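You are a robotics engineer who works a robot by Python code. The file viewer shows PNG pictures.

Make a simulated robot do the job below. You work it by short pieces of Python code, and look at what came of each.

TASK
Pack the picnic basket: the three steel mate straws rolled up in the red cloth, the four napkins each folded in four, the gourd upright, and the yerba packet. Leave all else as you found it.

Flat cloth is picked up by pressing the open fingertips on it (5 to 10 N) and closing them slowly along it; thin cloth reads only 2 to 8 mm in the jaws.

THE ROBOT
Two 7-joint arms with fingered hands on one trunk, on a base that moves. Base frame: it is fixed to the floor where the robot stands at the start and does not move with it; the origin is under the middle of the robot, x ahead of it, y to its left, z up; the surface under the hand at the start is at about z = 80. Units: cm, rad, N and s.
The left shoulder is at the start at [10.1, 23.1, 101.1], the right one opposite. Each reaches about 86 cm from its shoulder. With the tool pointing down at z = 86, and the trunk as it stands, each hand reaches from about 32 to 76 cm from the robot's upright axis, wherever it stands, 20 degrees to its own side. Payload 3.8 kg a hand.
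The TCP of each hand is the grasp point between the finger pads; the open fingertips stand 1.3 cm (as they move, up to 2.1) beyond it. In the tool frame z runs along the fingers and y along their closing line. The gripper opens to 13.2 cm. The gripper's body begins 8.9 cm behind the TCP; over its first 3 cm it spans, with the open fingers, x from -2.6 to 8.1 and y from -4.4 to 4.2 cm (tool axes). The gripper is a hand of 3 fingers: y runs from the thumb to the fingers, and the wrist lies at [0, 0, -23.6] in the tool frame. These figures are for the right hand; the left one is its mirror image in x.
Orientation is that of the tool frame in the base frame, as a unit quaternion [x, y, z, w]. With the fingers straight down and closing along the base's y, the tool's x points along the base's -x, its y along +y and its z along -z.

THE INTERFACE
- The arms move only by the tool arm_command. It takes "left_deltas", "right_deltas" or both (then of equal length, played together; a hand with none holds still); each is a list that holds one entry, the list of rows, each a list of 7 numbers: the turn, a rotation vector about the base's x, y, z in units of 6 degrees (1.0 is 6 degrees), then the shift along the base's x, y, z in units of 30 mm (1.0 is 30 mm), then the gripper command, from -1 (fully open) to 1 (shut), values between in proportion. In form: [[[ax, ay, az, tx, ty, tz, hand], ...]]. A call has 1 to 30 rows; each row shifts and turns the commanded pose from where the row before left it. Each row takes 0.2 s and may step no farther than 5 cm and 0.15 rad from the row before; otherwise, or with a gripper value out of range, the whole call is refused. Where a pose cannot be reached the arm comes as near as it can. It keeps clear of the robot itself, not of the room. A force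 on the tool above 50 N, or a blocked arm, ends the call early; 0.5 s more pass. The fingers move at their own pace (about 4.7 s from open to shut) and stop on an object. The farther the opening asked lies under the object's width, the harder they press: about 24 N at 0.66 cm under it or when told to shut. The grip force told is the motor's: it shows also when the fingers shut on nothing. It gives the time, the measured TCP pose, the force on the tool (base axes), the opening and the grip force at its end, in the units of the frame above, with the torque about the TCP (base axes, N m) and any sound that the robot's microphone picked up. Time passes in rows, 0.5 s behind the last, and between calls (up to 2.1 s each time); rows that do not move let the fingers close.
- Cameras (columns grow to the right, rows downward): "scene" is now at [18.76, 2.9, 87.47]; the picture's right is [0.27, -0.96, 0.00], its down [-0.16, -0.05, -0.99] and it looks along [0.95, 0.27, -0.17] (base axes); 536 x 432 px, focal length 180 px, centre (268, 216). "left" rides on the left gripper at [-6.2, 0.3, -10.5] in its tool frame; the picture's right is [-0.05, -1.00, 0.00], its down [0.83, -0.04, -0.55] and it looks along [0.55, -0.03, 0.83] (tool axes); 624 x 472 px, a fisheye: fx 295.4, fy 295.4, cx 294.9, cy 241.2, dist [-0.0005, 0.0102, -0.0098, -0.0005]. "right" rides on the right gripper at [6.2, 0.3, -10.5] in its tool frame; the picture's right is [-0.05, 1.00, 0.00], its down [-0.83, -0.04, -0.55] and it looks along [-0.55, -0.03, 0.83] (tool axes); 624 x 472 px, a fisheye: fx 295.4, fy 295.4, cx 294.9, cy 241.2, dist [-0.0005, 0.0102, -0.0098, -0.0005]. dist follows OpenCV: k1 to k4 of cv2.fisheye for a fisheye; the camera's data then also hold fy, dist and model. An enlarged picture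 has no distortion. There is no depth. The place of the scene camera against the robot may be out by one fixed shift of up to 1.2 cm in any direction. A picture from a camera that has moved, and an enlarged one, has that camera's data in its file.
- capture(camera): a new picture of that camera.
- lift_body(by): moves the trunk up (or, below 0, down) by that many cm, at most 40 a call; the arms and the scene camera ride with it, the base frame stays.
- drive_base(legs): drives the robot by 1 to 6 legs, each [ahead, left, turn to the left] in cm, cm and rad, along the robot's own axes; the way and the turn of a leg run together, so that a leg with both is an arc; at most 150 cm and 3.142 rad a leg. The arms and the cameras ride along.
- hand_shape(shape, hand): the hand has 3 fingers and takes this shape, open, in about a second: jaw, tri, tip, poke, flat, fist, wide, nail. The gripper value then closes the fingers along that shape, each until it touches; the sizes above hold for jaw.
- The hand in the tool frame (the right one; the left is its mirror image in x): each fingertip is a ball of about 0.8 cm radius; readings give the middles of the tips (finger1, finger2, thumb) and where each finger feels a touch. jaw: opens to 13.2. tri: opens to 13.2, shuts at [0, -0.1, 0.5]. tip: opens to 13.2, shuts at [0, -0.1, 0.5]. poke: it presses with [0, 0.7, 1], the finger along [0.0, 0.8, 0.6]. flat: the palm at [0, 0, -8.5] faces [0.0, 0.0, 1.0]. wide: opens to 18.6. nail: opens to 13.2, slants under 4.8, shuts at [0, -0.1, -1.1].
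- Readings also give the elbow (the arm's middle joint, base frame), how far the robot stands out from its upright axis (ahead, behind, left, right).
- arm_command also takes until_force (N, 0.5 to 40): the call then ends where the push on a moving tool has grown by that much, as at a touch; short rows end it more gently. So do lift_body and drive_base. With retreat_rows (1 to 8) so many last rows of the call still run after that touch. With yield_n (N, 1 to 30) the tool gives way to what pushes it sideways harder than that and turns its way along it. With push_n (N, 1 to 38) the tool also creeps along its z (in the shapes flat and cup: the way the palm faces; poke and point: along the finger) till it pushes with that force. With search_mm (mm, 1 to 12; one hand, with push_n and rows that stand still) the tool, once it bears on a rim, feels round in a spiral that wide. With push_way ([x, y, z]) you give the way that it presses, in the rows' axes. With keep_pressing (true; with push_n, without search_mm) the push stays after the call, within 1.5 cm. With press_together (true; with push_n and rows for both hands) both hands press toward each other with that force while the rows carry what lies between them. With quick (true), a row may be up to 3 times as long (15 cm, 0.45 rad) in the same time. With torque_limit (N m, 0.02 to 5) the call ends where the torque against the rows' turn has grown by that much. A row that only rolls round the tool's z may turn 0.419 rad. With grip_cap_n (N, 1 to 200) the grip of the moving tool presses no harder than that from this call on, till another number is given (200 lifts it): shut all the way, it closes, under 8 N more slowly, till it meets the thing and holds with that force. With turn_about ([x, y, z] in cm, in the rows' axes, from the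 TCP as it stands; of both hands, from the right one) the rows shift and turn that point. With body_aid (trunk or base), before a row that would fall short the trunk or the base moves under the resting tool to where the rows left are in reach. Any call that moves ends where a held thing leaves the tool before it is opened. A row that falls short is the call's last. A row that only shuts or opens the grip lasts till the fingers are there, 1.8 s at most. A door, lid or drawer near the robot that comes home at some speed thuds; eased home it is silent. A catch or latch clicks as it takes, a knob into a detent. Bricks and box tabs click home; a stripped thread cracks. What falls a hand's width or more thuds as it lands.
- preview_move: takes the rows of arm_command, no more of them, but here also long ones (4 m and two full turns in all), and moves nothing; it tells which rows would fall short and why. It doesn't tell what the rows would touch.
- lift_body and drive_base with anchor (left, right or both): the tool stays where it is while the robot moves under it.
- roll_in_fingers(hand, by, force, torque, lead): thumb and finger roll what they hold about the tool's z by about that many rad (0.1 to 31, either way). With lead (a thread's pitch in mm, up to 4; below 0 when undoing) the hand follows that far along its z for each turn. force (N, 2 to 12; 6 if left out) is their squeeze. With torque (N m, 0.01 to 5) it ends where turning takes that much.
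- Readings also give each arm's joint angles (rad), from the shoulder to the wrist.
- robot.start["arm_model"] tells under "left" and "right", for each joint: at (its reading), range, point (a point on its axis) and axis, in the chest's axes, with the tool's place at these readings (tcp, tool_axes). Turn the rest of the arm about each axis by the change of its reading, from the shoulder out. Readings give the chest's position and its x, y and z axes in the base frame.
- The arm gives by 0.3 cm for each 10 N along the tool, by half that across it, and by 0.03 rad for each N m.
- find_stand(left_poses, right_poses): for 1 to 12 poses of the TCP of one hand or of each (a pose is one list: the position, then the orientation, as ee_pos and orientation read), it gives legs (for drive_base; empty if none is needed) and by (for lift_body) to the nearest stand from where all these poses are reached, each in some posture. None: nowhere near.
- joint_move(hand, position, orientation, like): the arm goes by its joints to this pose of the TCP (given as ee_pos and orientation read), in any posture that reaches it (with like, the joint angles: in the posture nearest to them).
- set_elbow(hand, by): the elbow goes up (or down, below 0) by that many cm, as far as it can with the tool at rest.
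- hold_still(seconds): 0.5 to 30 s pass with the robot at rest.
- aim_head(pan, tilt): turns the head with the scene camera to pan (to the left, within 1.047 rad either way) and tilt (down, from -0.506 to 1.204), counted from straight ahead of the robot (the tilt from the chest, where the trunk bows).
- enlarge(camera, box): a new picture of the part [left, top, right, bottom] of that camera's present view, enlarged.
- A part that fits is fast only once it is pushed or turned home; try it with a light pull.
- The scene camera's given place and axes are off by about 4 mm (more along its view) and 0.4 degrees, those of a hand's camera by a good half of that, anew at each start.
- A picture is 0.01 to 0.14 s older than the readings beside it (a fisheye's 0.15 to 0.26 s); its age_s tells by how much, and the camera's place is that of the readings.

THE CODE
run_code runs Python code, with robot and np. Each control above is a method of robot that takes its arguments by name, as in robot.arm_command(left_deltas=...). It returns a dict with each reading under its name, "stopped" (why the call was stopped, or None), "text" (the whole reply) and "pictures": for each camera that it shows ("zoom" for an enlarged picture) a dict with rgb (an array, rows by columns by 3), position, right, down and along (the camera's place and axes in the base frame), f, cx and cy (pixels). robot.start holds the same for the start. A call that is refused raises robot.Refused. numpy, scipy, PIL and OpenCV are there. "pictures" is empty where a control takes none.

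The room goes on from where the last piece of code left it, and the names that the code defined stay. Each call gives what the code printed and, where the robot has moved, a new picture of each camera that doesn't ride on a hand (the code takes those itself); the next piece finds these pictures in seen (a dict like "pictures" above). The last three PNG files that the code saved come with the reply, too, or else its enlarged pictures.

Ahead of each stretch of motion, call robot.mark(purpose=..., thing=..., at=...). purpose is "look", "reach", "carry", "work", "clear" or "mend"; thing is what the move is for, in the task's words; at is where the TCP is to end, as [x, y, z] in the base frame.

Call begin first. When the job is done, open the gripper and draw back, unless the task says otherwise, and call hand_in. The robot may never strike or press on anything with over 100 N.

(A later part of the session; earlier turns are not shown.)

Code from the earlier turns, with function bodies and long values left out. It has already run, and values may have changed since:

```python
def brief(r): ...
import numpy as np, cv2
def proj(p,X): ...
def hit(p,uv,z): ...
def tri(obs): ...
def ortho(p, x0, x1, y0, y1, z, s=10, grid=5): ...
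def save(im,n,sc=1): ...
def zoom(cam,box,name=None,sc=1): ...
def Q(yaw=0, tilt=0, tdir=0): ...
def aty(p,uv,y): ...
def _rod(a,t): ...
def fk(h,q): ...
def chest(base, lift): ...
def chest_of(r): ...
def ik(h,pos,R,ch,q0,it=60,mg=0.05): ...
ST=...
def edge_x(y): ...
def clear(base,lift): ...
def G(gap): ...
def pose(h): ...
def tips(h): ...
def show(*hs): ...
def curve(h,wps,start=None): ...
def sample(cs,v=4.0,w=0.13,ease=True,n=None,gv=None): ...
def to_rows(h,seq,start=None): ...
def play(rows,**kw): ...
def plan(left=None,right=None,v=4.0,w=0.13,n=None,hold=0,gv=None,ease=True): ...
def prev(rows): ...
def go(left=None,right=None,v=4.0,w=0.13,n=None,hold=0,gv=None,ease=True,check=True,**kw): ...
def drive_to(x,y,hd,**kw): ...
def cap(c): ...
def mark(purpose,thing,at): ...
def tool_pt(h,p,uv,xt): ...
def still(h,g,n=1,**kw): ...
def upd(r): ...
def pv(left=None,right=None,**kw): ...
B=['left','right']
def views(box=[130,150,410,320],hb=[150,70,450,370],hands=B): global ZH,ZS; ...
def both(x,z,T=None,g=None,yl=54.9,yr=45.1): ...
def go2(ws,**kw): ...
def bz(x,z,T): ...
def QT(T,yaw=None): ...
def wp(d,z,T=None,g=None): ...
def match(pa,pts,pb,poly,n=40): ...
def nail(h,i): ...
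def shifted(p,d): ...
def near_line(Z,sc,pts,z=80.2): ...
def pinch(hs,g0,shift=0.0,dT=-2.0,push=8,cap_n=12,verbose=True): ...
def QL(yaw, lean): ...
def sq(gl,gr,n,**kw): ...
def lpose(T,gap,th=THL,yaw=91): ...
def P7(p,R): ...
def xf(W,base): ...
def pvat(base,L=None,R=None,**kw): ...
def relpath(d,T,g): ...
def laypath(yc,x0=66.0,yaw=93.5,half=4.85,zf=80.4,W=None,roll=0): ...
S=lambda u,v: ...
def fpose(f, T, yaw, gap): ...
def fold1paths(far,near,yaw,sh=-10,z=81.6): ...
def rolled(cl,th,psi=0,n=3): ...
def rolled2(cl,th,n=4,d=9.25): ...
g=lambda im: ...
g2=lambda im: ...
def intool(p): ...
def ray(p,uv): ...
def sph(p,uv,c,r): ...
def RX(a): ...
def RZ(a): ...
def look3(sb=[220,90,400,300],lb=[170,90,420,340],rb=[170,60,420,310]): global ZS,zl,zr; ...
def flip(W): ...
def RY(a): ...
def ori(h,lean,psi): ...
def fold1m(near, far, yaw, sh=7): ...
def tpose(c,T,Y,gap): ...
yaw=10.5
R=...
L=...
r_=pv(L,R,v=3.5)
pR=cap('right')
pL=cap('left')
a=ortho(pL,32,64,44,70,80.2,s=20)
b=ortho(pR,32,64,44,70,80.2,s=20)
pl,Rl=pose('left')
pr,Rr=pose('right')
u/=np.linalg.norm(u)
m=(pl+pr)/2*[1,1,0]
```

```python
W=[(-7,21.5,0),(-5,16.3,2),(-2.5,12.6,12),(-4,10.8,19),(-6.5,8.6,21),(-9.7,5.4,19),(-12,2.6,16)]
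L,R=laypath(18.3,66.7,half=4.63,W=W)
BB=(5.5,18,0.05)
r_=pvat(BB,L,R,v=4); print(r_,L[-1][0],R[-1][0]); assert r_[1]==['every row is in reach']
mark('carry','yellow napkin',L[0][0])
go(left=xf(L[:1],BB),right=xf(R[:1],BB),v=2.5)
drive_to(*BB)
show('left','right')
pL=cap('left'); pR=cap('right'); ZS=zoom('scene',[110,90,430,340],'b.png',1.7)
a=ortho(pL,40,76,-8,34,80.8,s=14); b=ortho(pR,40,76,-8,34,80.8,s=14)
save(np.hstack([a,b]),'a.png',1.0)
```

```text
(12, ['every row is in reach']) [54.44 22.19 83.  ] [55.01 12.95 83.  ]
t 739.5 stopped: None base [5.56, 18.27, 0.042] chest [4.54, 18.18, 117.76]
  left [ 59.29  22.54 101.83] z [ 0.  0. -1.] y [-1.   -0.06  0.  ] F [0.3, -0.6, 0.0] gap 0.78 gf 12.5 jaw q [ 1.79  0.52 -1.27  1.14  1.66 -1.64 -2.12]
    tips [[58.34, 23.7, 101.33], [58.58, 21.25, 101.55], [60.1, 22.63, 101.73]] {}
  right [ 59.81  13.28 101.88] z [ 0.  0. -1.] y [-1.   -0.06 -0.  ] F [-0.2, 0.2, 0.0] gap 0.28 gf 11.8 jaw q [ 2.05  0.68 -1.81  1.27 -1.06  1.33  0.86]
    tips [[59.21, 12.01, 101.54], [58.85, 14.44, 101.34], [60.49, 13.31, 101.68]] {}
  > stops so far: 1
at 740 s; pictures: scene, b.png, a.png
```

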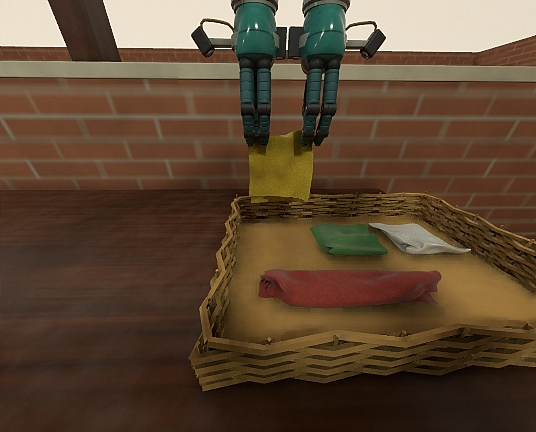

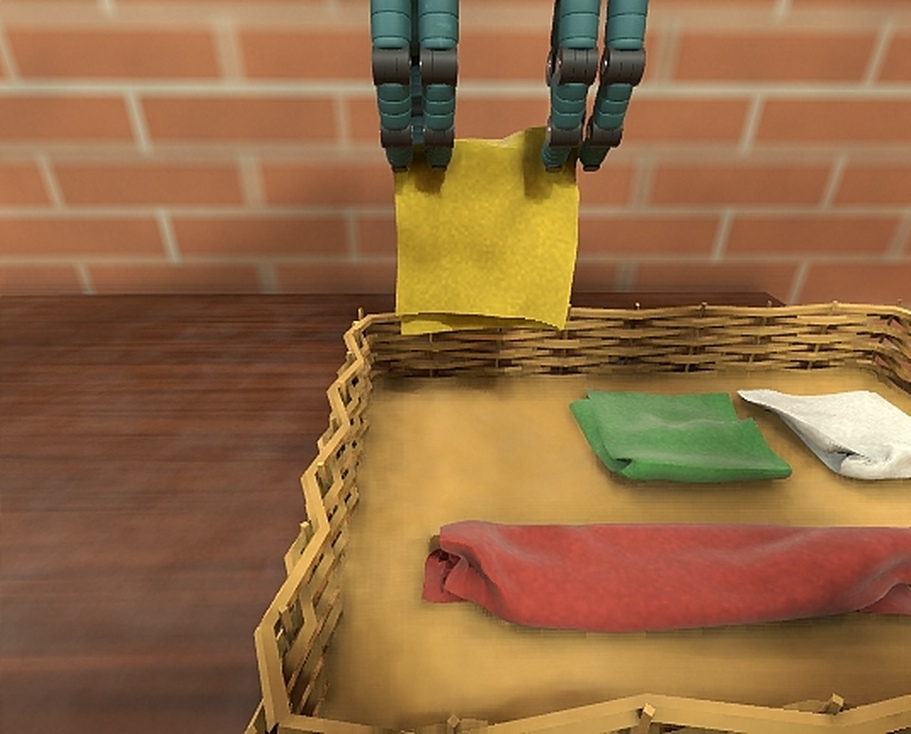

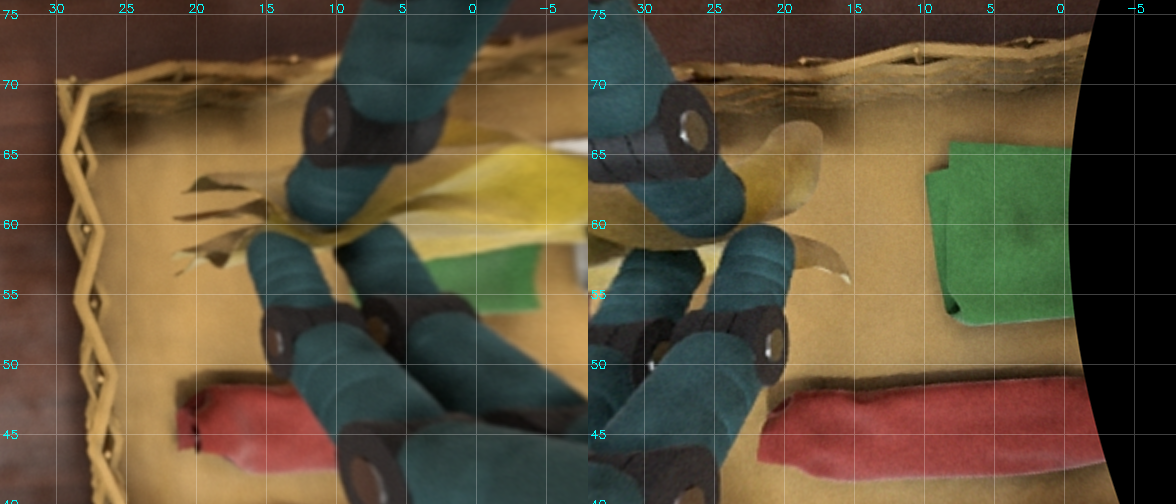

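```python
L,R=laypath(18.3,66.7,half=4.63,W=W[1:])
r_=pv(L,R,v=1.8); print(r_)
assert r_[1]==['every row is in reach']
mark('carry','yellow napkin',L[-1][0])
go(left=L,right=R,v=1.8)
show('left','right')
views([190,150,350,310])
```

```text
(15, ['every row is in reach'])
t 745.4 stopped: None base [5.56, 18.26, 0.042] chest [4.54, 18.16, 117.77]
  left [54.41 22.09 83.02] z [ 0.28  0.02 -0.96] y [-0.96 -0.06 -0.28] F [-0.1, -1.1, 0.3] gap 0.5 gf 12.1 jaw q [ 1.51  0.55 -1.5   1.62  1.13 -1.28 -1.65]
    tips [[53.71, 23.26, 82.42], [53.84, 20.8, 82.42], [55.21, 22.08, 83.09]] {}
  right [55.08 12.93 83.06] z [ 0.27  0.02 -0.96] y [-0.96 -0.06 -0.27] F [0.5, 0.1, 0.5] gap 0.28 gf 12.5 jaw q [ 1.92  0.62 -2.1   1.73 -1.76  0.76  1.59]
    tips [[54.6, 11.67, 82.54], [54.44, 14.13, 82.31], [55.79, 12.96, 83.05]] {}
  > left joints allow a turn about the tool's z of: [1.396, -5.76]
  > right joints allow a turn about the tool's z of: [1.396, -4.538]
  > stops so far: 1
at 745 s; pictures: scene, a.png, b.png
```

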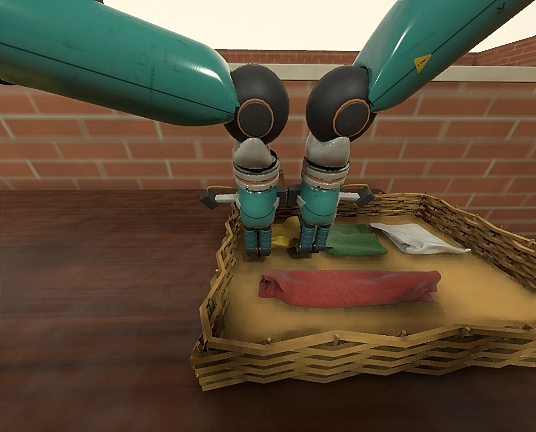

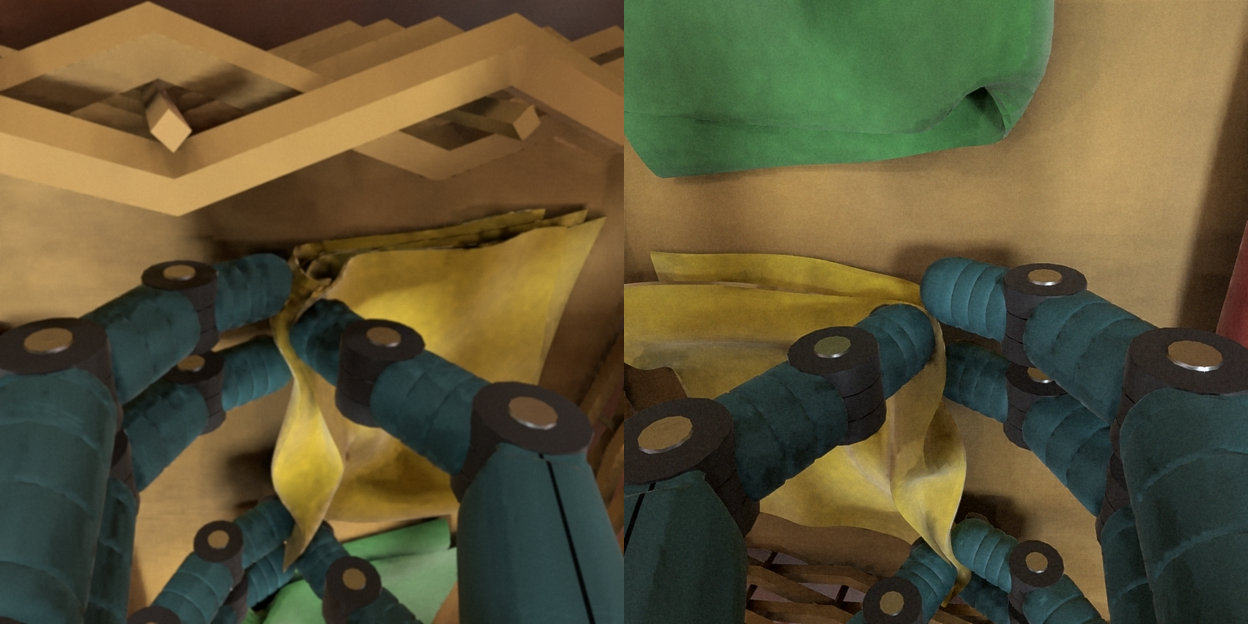

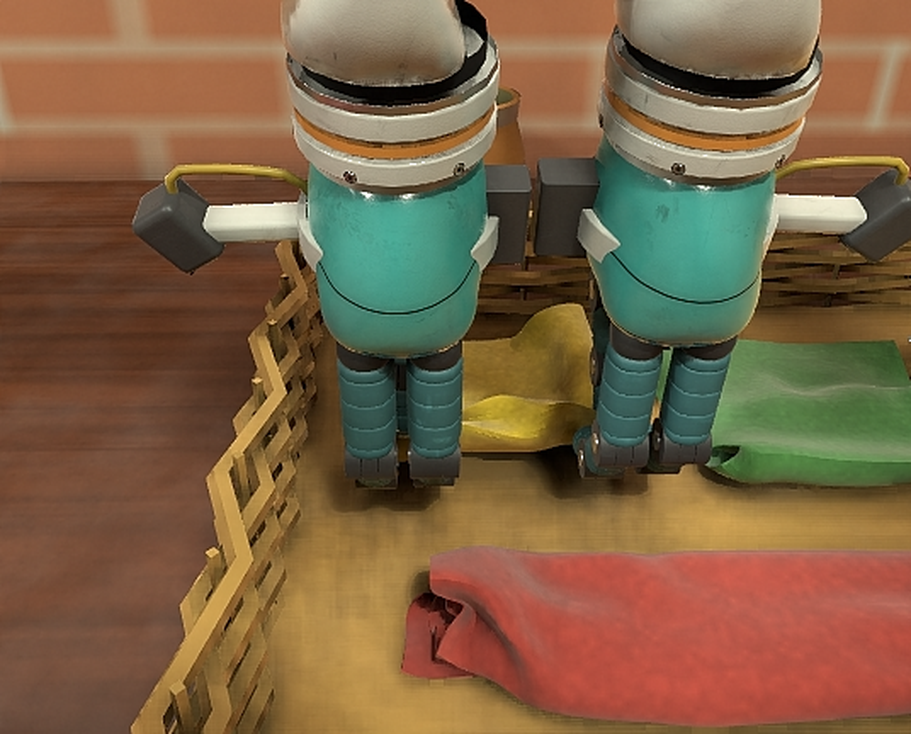

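```python
ws=[relpath((-0.5,0,-0.6),14,1),relpath((-0.7,0,-0.3),9,G(2.4)),relpath((-1.5,0,1.4),5,G(3.4)),relpath((-1.7,0,5),2,G(3.7)),relpath((-0.5,0,11),0,G(3.7))]
import inspect
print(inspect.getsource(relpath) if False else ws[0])
mark('clear','yellow napkin',[52,22,100])
go2(ws[:3],n=7); go2(ws[3:],v=3)
show('left','right')
```

```text
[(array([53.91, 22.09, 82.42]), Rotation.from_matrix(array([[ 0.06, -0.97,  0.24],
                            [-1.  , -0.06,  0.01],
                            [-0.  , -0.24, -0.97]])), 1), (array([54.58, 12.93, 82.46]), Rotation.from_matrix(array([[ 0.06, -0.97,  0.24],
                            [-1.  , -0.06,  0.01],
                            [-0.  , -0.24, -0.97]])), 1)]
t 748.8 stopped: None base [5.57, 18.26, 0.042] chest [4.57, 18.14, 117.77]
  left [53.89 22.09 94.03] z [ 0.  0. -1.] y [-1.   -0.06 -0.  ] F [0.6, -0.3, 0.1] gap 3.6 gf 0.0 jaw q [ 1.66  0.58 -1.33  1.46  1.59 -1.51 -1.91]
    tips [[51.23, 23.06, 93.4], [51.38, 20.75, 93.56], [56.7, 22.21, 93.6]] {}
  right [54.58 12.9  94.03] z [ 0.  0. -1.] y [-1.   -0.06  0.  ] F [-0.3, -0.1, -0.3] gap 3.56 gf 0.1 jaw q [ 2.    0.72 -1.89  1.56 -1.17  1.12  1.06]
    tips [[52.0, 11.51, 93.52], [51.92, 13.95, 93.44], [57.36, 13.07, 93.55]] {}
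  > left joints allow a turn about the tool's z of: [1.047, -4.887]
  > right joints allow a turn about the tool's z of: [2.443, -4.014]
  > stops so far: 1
at 749 s; pictures: scene
```

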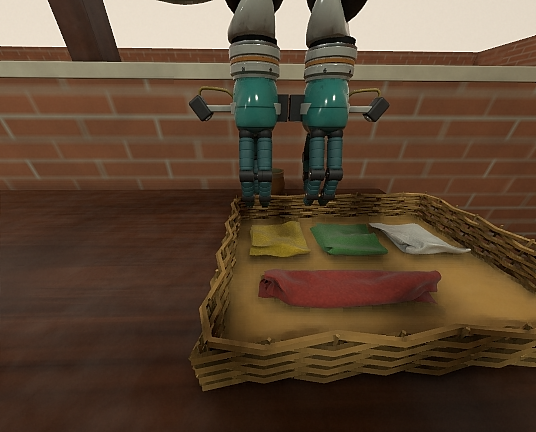

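```python
look3((220,190,480,320),(100,100,560,440),(60,100,520,440))
```

```text
at 749 s; pictures: a.png, b.png
```

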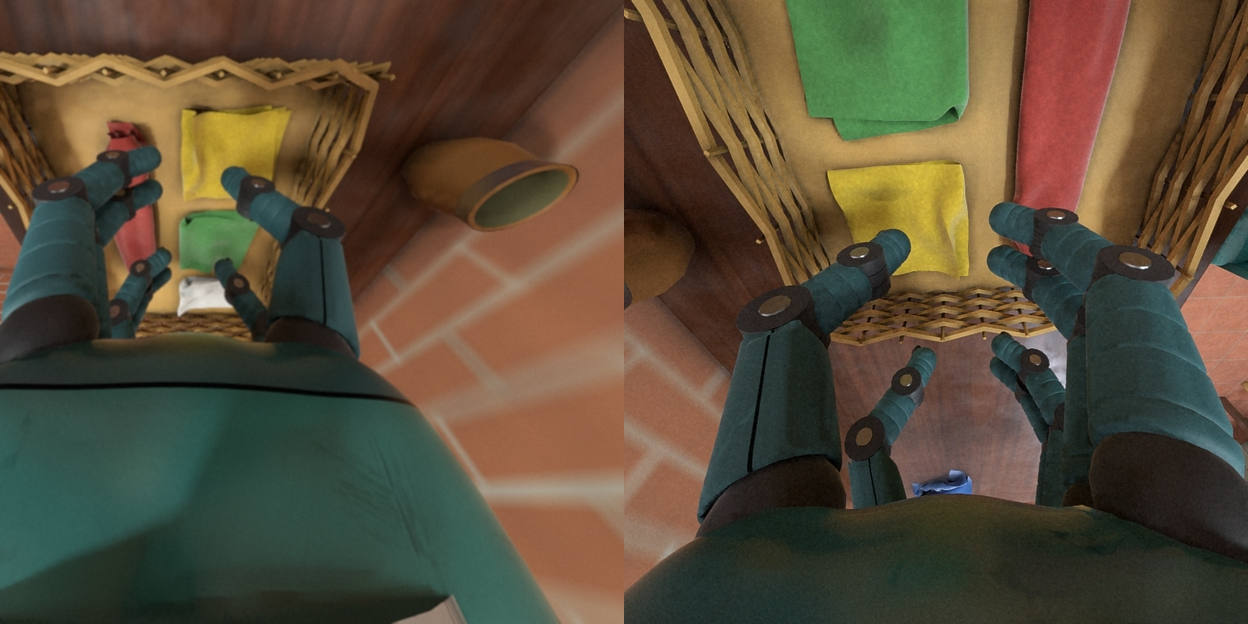

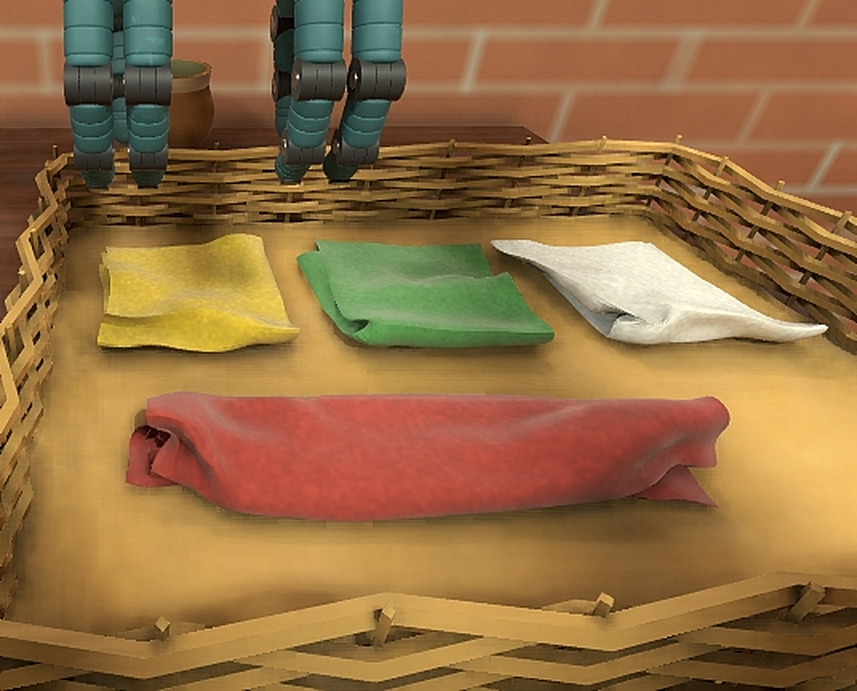

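```python
import inspect
for b in [(6,77,0.04),(6,90,0.04),(5,95,0.04),(4,100,0.04),(3,100,0.058),(2,100,0.058)]:
    print(b,clear(b,18))
```

```text
(6, 77, 0.04) 8.177236929337695
(6, 90, 0.04) 7.423236929337698
(5, 95, 0.04) 8.133236929337695
(4, 100, 0.04) 8.843236929337696
(3, 100, 0.058) 9.828765774043287
(2, 100, 0.058) 10.828765774043287
at 749 s; pictures: none, as the robot has not moved
```

```python
for b in [(5,86,0.2),(5,84,0.2),(6,84,0.15),(5,85,0.1),(5,85,0.04)]:
    print(b,clear(b,18))
print({k:v for k,v in ST.items() if k not in ('pictures','text','left','right')} if isinstance(ST,dict) else ST)
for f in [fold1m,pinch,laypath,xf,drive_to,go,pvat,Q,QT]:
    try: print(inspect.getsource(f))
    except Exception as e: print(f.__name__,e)
```

```text
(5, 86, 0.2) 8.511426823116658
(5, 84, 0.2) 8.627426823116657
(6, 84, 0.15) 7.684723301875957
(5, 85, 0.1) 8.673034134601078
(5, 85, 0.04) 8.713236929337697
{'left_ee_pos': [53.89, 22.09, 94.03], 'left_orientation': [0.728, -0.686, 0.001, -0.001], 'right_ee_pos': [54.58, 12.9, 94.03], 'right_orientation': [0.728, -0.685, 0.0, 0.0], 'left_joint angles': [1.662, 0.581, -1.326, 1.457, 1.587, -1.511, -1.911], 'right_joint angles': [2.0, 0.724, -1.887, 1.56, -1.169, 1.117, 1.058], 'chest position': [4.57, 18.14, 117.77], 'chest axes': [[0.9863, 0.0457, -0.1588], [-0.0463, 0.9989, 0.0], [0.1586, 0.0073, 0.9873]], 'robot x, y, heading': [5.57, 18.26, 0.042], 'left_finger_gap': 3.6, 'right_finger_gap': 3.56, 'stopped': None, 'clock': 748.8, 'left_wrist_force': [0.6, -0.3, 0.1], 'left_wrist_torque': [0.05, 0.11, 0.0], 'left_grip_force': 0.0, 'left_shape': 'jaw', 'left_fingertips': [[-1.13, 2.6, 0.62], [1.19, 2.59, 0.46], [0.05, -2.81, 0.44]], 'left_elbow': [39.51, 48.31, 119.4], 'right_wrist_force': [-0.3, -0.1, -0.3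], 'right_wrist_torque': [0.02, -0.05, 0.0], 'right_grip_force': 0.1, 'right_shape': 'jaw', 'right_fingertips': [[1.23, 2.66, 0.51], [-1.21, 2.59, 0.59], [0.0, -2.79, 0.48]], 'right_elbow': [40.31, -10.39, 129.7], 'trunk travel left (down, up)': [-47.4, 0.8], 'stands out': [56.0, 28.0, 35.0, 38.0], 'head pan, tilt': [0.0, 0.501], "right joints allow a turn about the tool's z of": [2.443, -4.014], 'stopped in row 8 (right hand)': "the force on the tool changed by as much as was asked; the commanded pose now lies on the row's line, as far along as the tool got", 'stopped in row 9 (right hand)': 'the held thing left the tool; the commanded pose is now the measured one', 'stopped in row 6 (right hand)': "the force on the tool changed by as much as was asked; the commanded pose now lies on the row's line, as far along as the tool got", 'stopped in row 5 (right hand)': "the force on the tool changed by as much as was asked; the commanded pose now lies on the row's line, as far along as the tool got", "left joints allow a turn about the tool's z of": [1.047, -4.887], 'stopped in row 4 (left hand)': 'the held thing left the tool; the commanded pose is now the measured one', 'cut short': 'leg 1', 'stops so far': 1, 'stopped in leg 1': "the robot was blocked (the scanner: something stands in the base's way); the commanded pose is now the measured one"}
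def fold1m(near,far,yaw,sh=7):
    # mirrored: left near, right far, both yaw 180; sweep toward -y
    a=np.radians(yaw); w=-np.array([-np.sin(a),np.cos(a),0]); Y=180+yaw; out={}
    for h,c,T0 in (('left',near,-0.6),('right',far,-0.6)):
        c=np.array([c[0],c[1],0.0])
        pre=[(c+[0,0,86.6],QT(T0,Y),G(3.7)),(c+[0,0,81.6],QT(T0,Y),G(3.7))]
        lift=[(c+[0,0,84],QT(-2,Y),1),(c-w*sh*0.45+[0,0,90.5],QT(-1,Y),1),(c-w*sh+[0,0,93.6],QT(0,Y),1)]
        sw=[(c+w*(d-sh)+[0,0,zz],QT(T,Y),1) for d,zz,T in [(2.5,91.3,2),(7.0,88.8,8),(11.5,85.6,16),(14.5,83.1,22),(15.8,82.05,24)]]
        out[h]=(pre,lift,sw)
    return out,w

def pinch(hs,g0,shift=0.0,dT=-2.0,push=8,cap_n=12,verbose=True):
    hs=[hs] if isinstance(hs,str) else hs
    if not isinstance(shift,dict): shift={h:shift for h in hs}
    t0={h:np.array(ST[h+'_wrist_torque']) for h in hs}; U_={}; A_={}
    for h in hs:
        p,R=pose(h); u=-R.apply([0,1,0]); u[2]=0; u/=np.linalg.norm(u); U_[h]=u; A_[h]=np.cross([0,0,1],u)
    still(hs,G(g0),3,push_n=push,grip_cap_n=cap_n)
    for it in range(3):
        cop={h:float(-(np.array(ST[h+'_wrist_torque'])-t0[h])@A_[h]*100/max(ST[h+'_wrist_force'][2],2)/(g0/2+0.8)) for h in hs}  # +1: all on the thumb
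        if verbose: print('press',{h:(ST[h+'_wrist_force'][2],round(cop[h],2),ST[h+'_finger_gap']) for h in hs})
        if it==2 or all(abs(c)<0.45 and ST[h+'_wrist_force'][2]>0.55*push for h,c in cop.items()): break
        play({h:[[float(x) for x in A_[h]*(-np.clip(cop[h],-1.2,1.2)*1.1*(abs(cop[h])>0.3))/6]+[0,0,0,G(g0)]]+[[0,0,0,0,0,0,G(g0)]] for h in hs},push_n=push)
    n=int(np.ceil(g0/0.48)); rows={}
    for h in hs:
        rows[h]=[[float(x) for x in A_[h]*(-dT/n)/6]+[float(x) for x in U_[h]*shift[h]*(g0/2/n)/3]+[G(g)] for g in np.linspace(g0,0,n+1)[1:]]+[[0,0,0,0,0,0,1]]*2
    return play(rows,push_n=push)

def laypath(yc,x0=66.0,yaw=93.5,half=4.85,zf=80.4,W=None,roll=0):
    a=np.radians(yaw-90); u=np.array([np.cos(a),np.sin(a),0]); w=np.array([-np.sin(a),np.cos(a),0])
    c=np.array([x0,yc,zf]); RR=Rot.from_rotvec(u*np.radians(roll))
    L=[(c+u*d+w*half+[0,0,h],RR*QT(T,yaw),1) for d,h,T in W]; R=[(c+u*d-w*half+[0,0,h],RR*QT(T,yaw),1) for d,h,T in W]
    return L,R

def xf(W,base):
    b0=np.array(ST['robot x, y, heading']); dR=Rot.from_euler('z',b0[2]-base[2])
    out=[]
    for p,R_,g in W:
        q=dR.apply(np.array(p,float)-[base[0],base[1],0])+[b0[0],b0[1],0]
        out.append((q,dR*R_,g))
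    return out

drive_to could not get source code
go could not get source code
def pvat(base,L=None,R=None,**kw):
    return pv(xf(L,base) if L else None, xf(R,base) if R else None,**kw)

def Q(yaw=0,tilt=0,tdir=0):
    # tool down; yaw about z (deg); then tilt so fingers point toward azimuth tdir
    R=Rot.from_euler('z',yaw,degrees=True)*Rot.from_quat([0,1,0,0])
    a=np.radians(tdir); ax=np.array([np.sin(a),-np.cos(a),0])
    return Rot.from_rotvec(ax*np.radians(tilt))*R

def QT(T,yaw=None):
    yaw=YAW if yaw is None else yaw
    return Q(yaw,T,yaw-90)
at 749 s; pictures: none, as the robot has not moved
```

```python
mark('reach','blue napkin',[53,92.6,94])
drive_to(5,85,0.14)
show('left','right')
```

```text
t 755.2 stopped: None base [4.67, 85.83, 0.144] chest [3.67, 85.69, 117.79]
  left [52.33 94.42 94.06] z [ 0.  0. -1.] y [-0.99 -0.16 -0.  ] F [0.1, -0.3, 0.2] gap 3.6 gf 0.1 jaw q [ 1.66  0.58 -1.33  1.46  1.59 -1.51 -1.91]
    tips [[49.59, 95.13, 93.44], [49.96, 92.84, 93.59], [55.11, 94.81, 93.62]] {}
  right [53.96 85.37 94.02] z [ 0. -0. -1.] y [-0.99 -0.16  0.  ] F [-0.1, 0.2, -0.1] gap 3.56 gf 0.1 jaw q [ 2.    0.72 -1.89  1.56 -1.17  1.11  1.06]
    tips [[51.53, 83.73, 93.51], [51.21, 86.15, 93.43], [56.72, 85.81, 93.54]] {}
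  > stops so far: 1
at 755 s; pictures: scene
```

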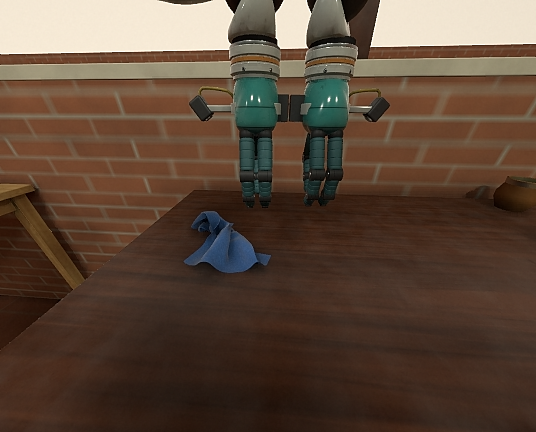

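```python
pl=cap('left'); pr=cap('right')
ZS=zoom('scene',(170,190,290,290),'b.png',1.7)
from PIL import Image
im=np.hstack([pl['rgb'],pr['rgb']]); save(im,'a.png',1)
```

```text
at 755 s; pictures: b.png, a.png
```

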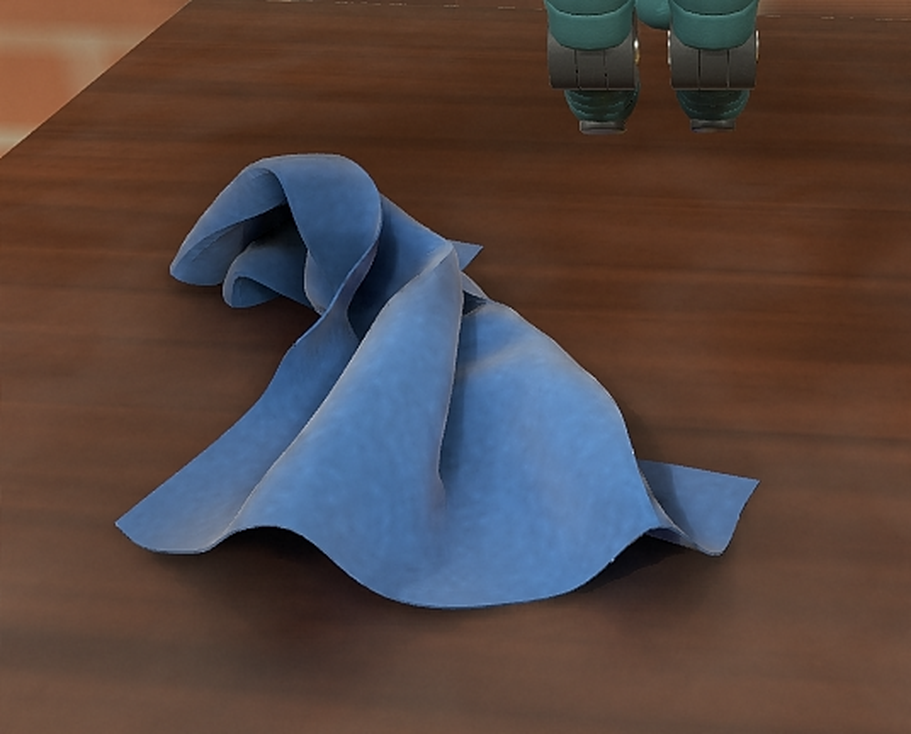

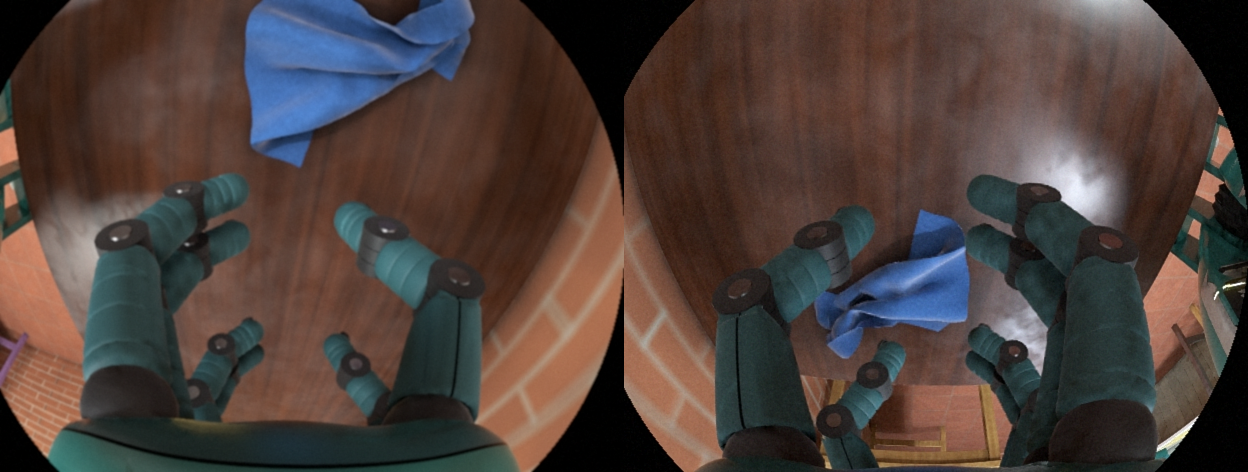

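```python
a=ortho(pl,42,72,86,116,80.0,s=20,grid=5); b=ortho(pr,42,72,86,116,80.0,s=20,grid=5)
save(np.hstack([a,b]),'a.png',1)
for n,uv in dict(cl=(115,523),cr=(760,481),cr2=(722,554),cr3=(637,460),mid=(450,607),l2=(205,551),ra=(660,527)).items():
    print(n,hit(ZS,np.array(uv)/1.7,80.0).round(1))
ZL=zoom('left',(230,0,370,175),'c.png',1.3)
```

```text
cl [ 50.2 109.6  80. ]
cr [54.5 92.3 80. ]
cr2 [51.5 93.  80. ]
cr3 [54.9 96.  80. ]
mid [48.6 99.5 80. ]
l2 [ 49.6 106.7  80. ]
ra [52.2 94.8 80. ]
at 755 s; pictures: a.png, c.png
```

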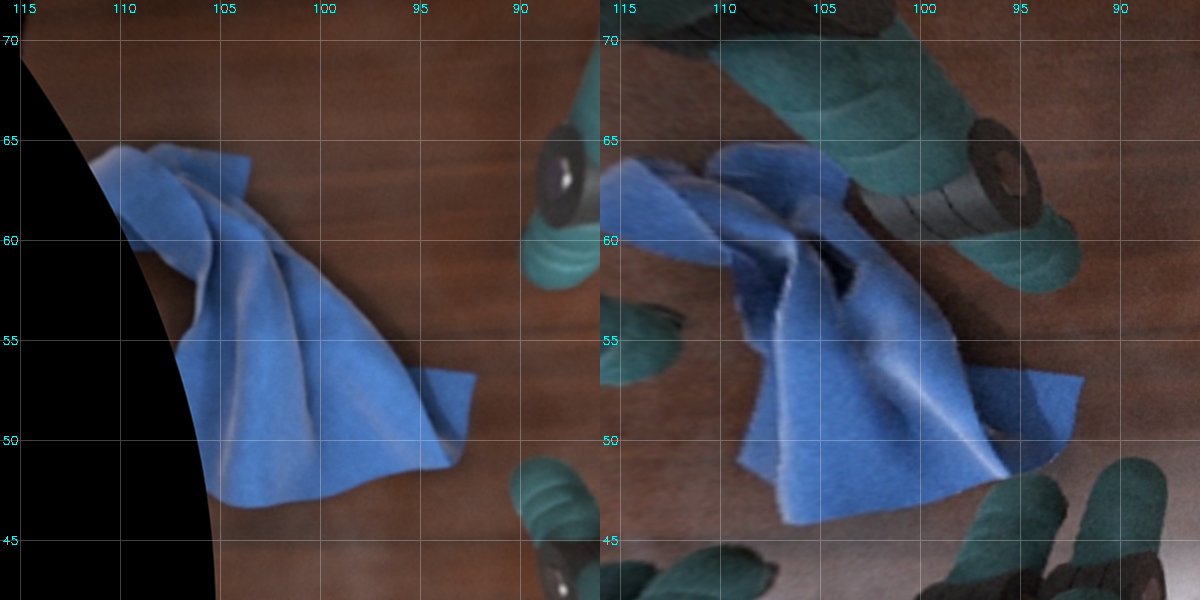

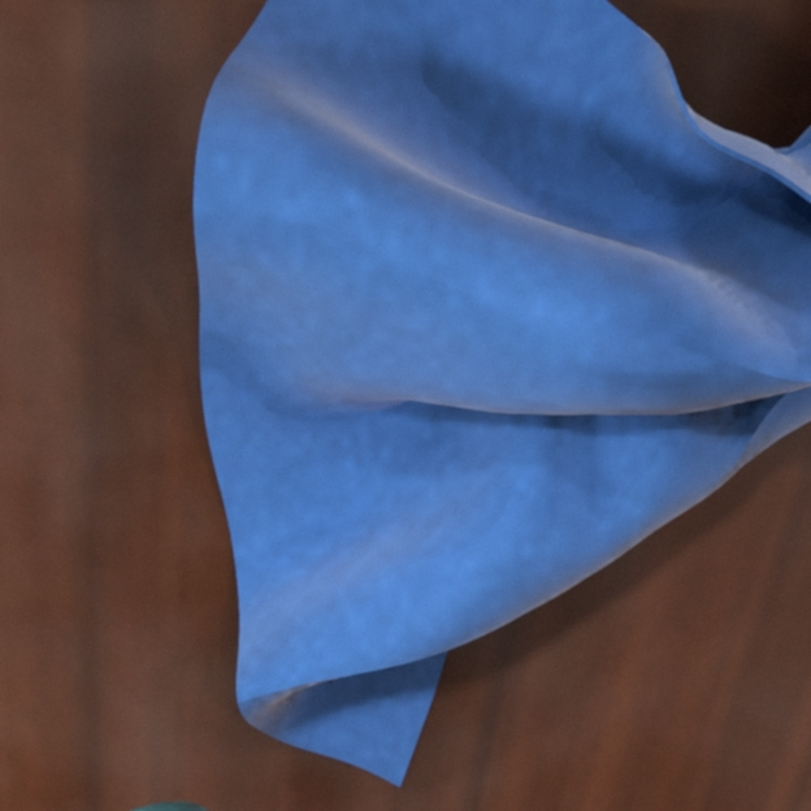

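```python
g0=3.0
cl=np.array([49.3,105.4,0]); YL=170
Lw=[(np.array([50.5,102,93]),QT(0,135),G(g0)),(cl+[0,0,87.5],QT(-0.6,YL),G(g0)),(cl+[0,0,84.5],QT(-0.6,YL),G(g0))]
pin=np.array([52.0,93.7,80.75]); YR=10
p,R_=tpose(pin,-20,YR,g0)[:2]
Rw=[(np.array([53,89,92.5]),QT(-8,55),G(g0)),(p+[0,-1.5,6.5],R_,G(g0)),(p+[0,-0.8,3.2],R_,G(g0))]
print(p)
r=pv(Lw+[(cl+[0,0,81.2],QT(-0.6,YL),G(g0))],Rw+[(p,R_,G(g0))])
print(r if not isinstance(r,dict) else r.get('text'))
```

```text
[51.64 95.75 81.96]
(15, ['every row is in reach'])
at 755 s; pictures: scene
```

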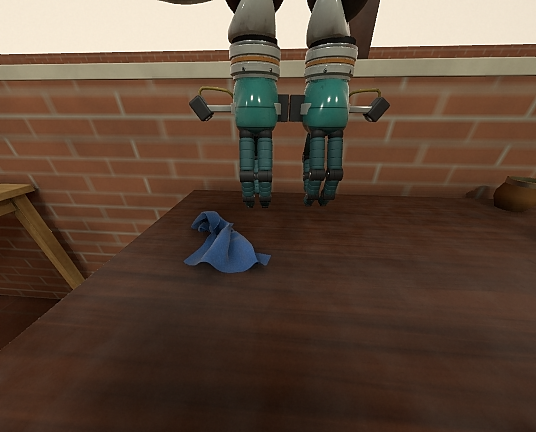

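```python
Rw=[(np.array([53,87.5,92]),QT(-8,55),G(g0)),(p+[0,-4,6.5],R_,G(g0)),(p+[0,-2.6,3.6],R_,G(g0))]
mark('reach','blue napkin',[49.3,105.4,84.5])
go(Lw,Rw)
show('left','right')
pl=cap('left'); pr=cap('right')
a=ortho(pl,42,62,96,116,80.0,s=30,grid=2); b=ortho(pr,42,62,84,104,80.0,s=30,grid=2)
save(np.hstack([a,b]),'a.png',1)
ZS=zoom('scene',(170,190,290,290),'b.png',1.7)
```

```text
t 758.9 stopped: None base [4.67, 85.84, 0.144] chest [3.62, 85.71, 117.82]
  left [ 49.29 105.48  84.46] z [-0.   -0.01 -1.  ] y [-0.17 -0.98  0.01] F [0.3, 0.1, 0.4] gap 2.94 gf 0.0 jaw q [ 1.42  0.83 -1.37  1.65  1.45 -1.36 -0.76]
    tips [[47.68, 103.42, 83.94], [50.07, 103.05, 83.98], [49.67, 107.9, 84.07]] {}
  right [51.61 93.18 85.6 ] z [-0.06  0.34 -0.94] y [-0.16  0.93  0.34] F [0.0, 0.1, 0.9] gap 2.94 gf 0.0 jaw q [ 1.9   0.61 -2.04  1.53 -0.94  0.61  2.45]
    tips [[50.06, 95.28, 85.97], [52.33, 95.63, 85.95], [51.97, 91.14, 84.42]] {}
  > left joints allow a turn about the tool's z of: [2.094, -3.84]
  > right joints allow a turn about the tool's z of: [1.396, -5.585]
  > stops so far: 1
at 759 s; pictures: scene, a.png, b.png
```

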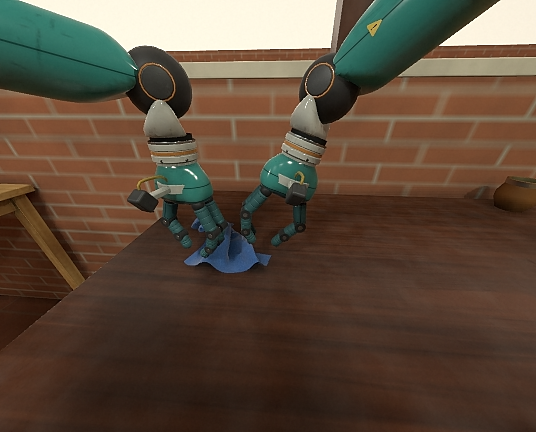

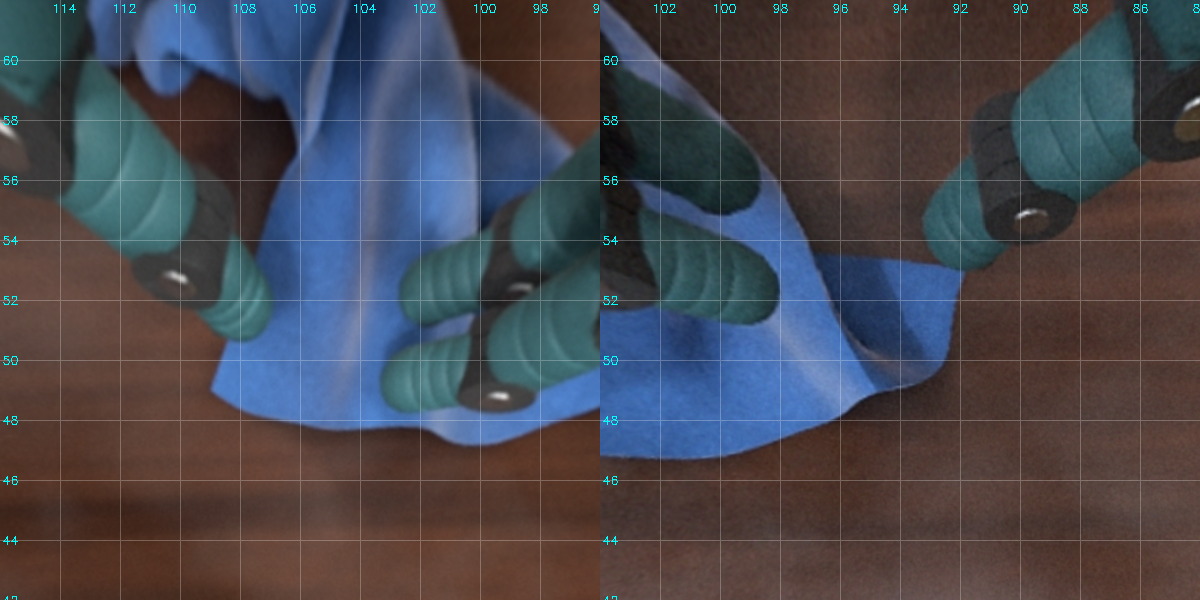

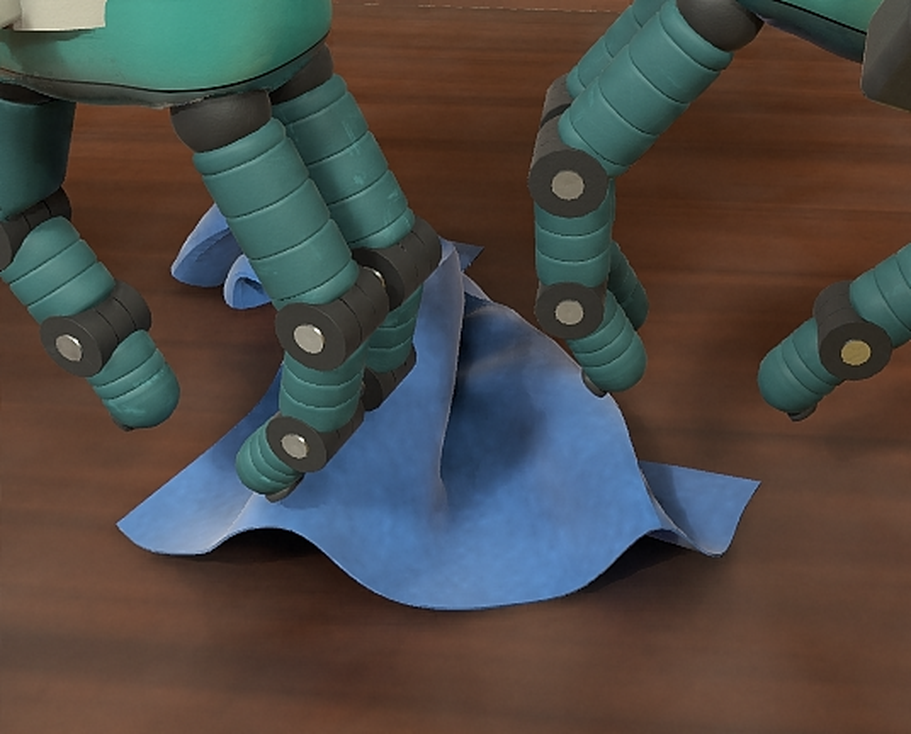

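```python
cl=np.array([49.6,105.1,0])
mark('reach','blue napkin',[49.6,105.1,81.2])
go(left=[(cl+[0,0,81.5],QT(-0.6,YL),G(g0))],v=1.5)
mark('work','blue napkin',[49.6,105.1,81.1])
pinch('left',g0,shift=0,dT=-3,push=9)
show('left')
ZL=zoom('left',(170,90,420,340),'a.png',1.2)
ZS=zoom('scene',(170,190,290,290),'b.png',1.7)
```

```text
press {'left': (11.2, 0.95, 3.07)}
press {'left': (9.8, 0.0, 2.88)}
t 764.5 stopped: None base [4.67, 85.84, 0.144] chest [3.55, 85.66, 117.8]
  left [ 49.63 105.    80.88] z [-0.01 -0.05 -1.  ] y [-0.18 -0.98  0.05] F [1.1, 0.2, 10.4] gap 0.81 gf 11.7 jaw q [ 1.37  0.8  -1.4   1.58  1.44 -1.27 -0.82]
    tips [[48.29, 104.31, 80.63], [50.66, 104.05, 80.61], [49.76, 105.59, 80.77]] {}
  > left joints allow a turn about the tool's z of: [2.094, -3.84]
  > stops so far: 1
at 765 s; pictures: scene, a.png, b.png
```

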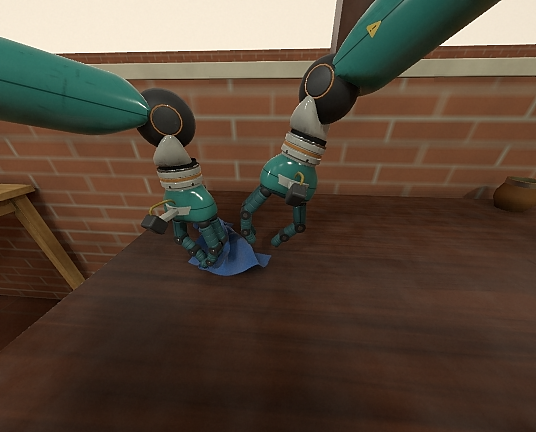

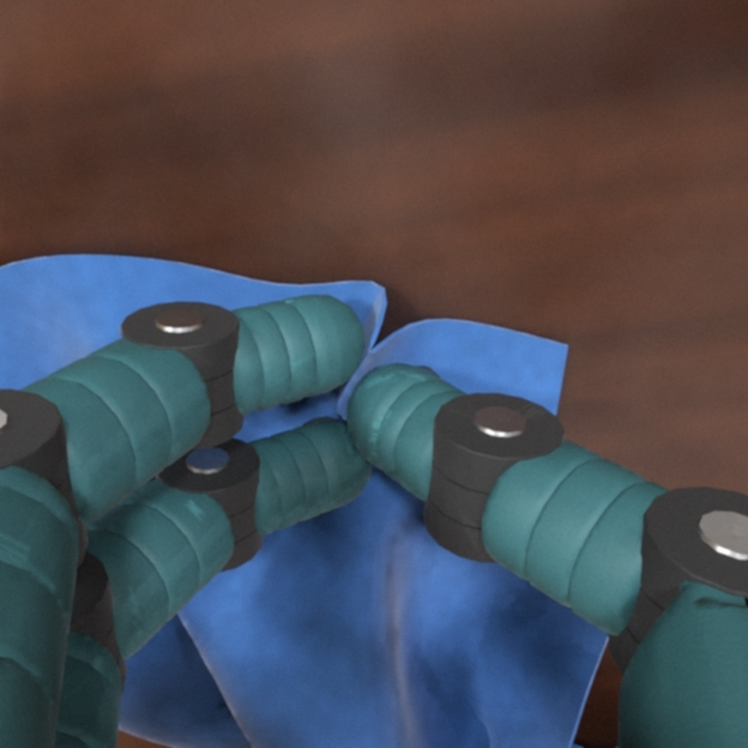

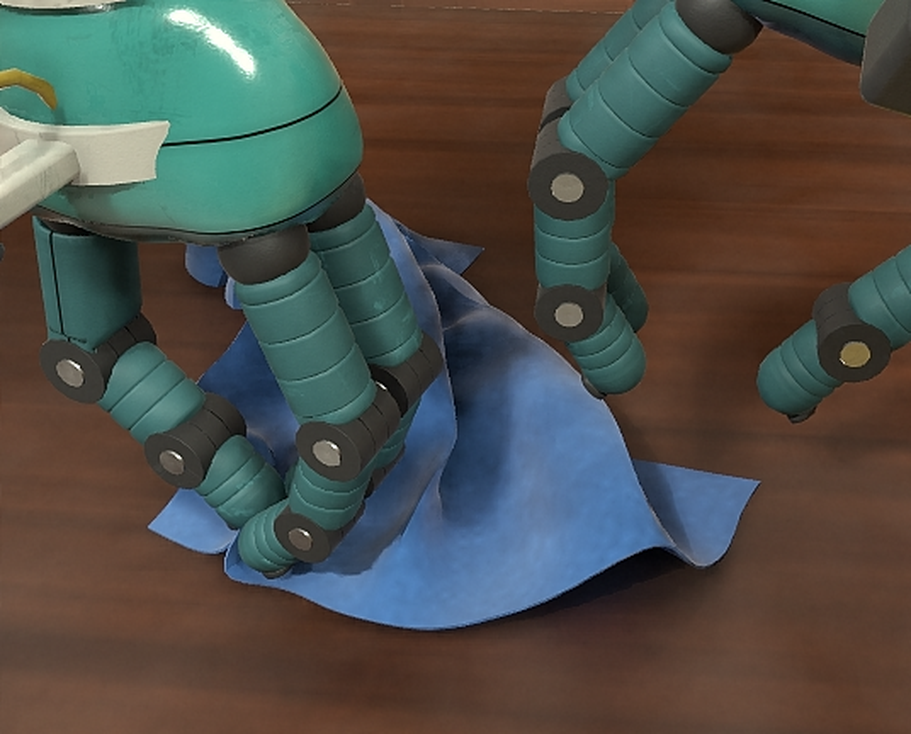

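```python
pin=np.array([51.7,93.6,80.9])
p,R_,_=tpose(pin,-20,YR,g0)
mark('reach','blue napkin',list(p.round(1)))
go(left=[(np.array([49.6,105.3,81.8]),QT(-8,YL+5),1),(np.array([49.6,105.6,82.0]),QT(-12,YL+10),1)],right=[(p+[0,-0.6,1.4],R_,G(g0)),(p,R_,G(g0))],v=1.5)
still('right',G(g0),3,push_n=4)
show('right')
pr_,Rr_=pose('right')
mark('work','blue napkin',list((pr_+[-1.5,-4.2,0]).round(1)))
go(right=[(pr_+[-1.5,-4.2,0],Rr_,G(g0))],n=7,push_n=4,push_way=[0,0,-1])
show('left','right')
pr=cap('right')
b=ortho(pr,42,62,84,104,80.0,s=30,grid=2); save(b,'a.png',1)
ZS=zoom('scene',(170,190,310,300),'b.png',1.7)
```

```text
t 766.9 stopped: None base [4.67, 85.84, 0.144] chest [3.56, 85.69, 117.78]
  right [51.43 95.75 81.9 ] z [-0.06  0.33 -0.94] y [-0.16  0.93  0.34] F [-0.4, -0.5, 3.2] gap 2.98 gf 0.1 jaw q [ 1.84  0.49 -2.05  1.42 -0.95  0.58  2.46]
    tips [[49.88, 97.85, 82.26], [52.15, 98.2, 82.24], [51.78, 93.78, 80.75]] {}
  > right joints allow a turn about the tool's z of: [1.396, -5.585]
  > stops so far: 1
t 768.8 stopped: None base [4.67, 85.84, 0.144] chest [3.56, 85.71, 117.78]
  left [ 49.53 105.69  81.59] z [ 0.   -0.2  -0.98] y [ 0.   -0.98  0.2 ] F [0.0, 0.1, 0.2] gap 0.03 gf 12.2 jaw q [ 1.29  0.89 -1.31  1.61  1.52 -1.19 -0.76]
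    tips [[48.34, 104.94, 81.27], [50.72, 105.14, 81.28], [49.45, 106.17, 81.33]] {}
  right [49.9  91.68 81.98] z [-0.06  0.34 -0.94] y [-0.16  0.93  0.34] F [0.5, 1.2, 5.5] gap 3.04 gf 0.0 jaw q [ 1.88  0.6  -2.12  1.59 -1.    0.49  2.49]
    tips [[48.34, 93.78, 82.34], [50.62, 94.13, 82.34], [50.27, 89.59, 80.78]] {}
  > right joints allow a turn about the tool's z of: [1.396, -5.585]
  > stops so far: 1
at 769 s; pictures: scene, a.png, b.png
```

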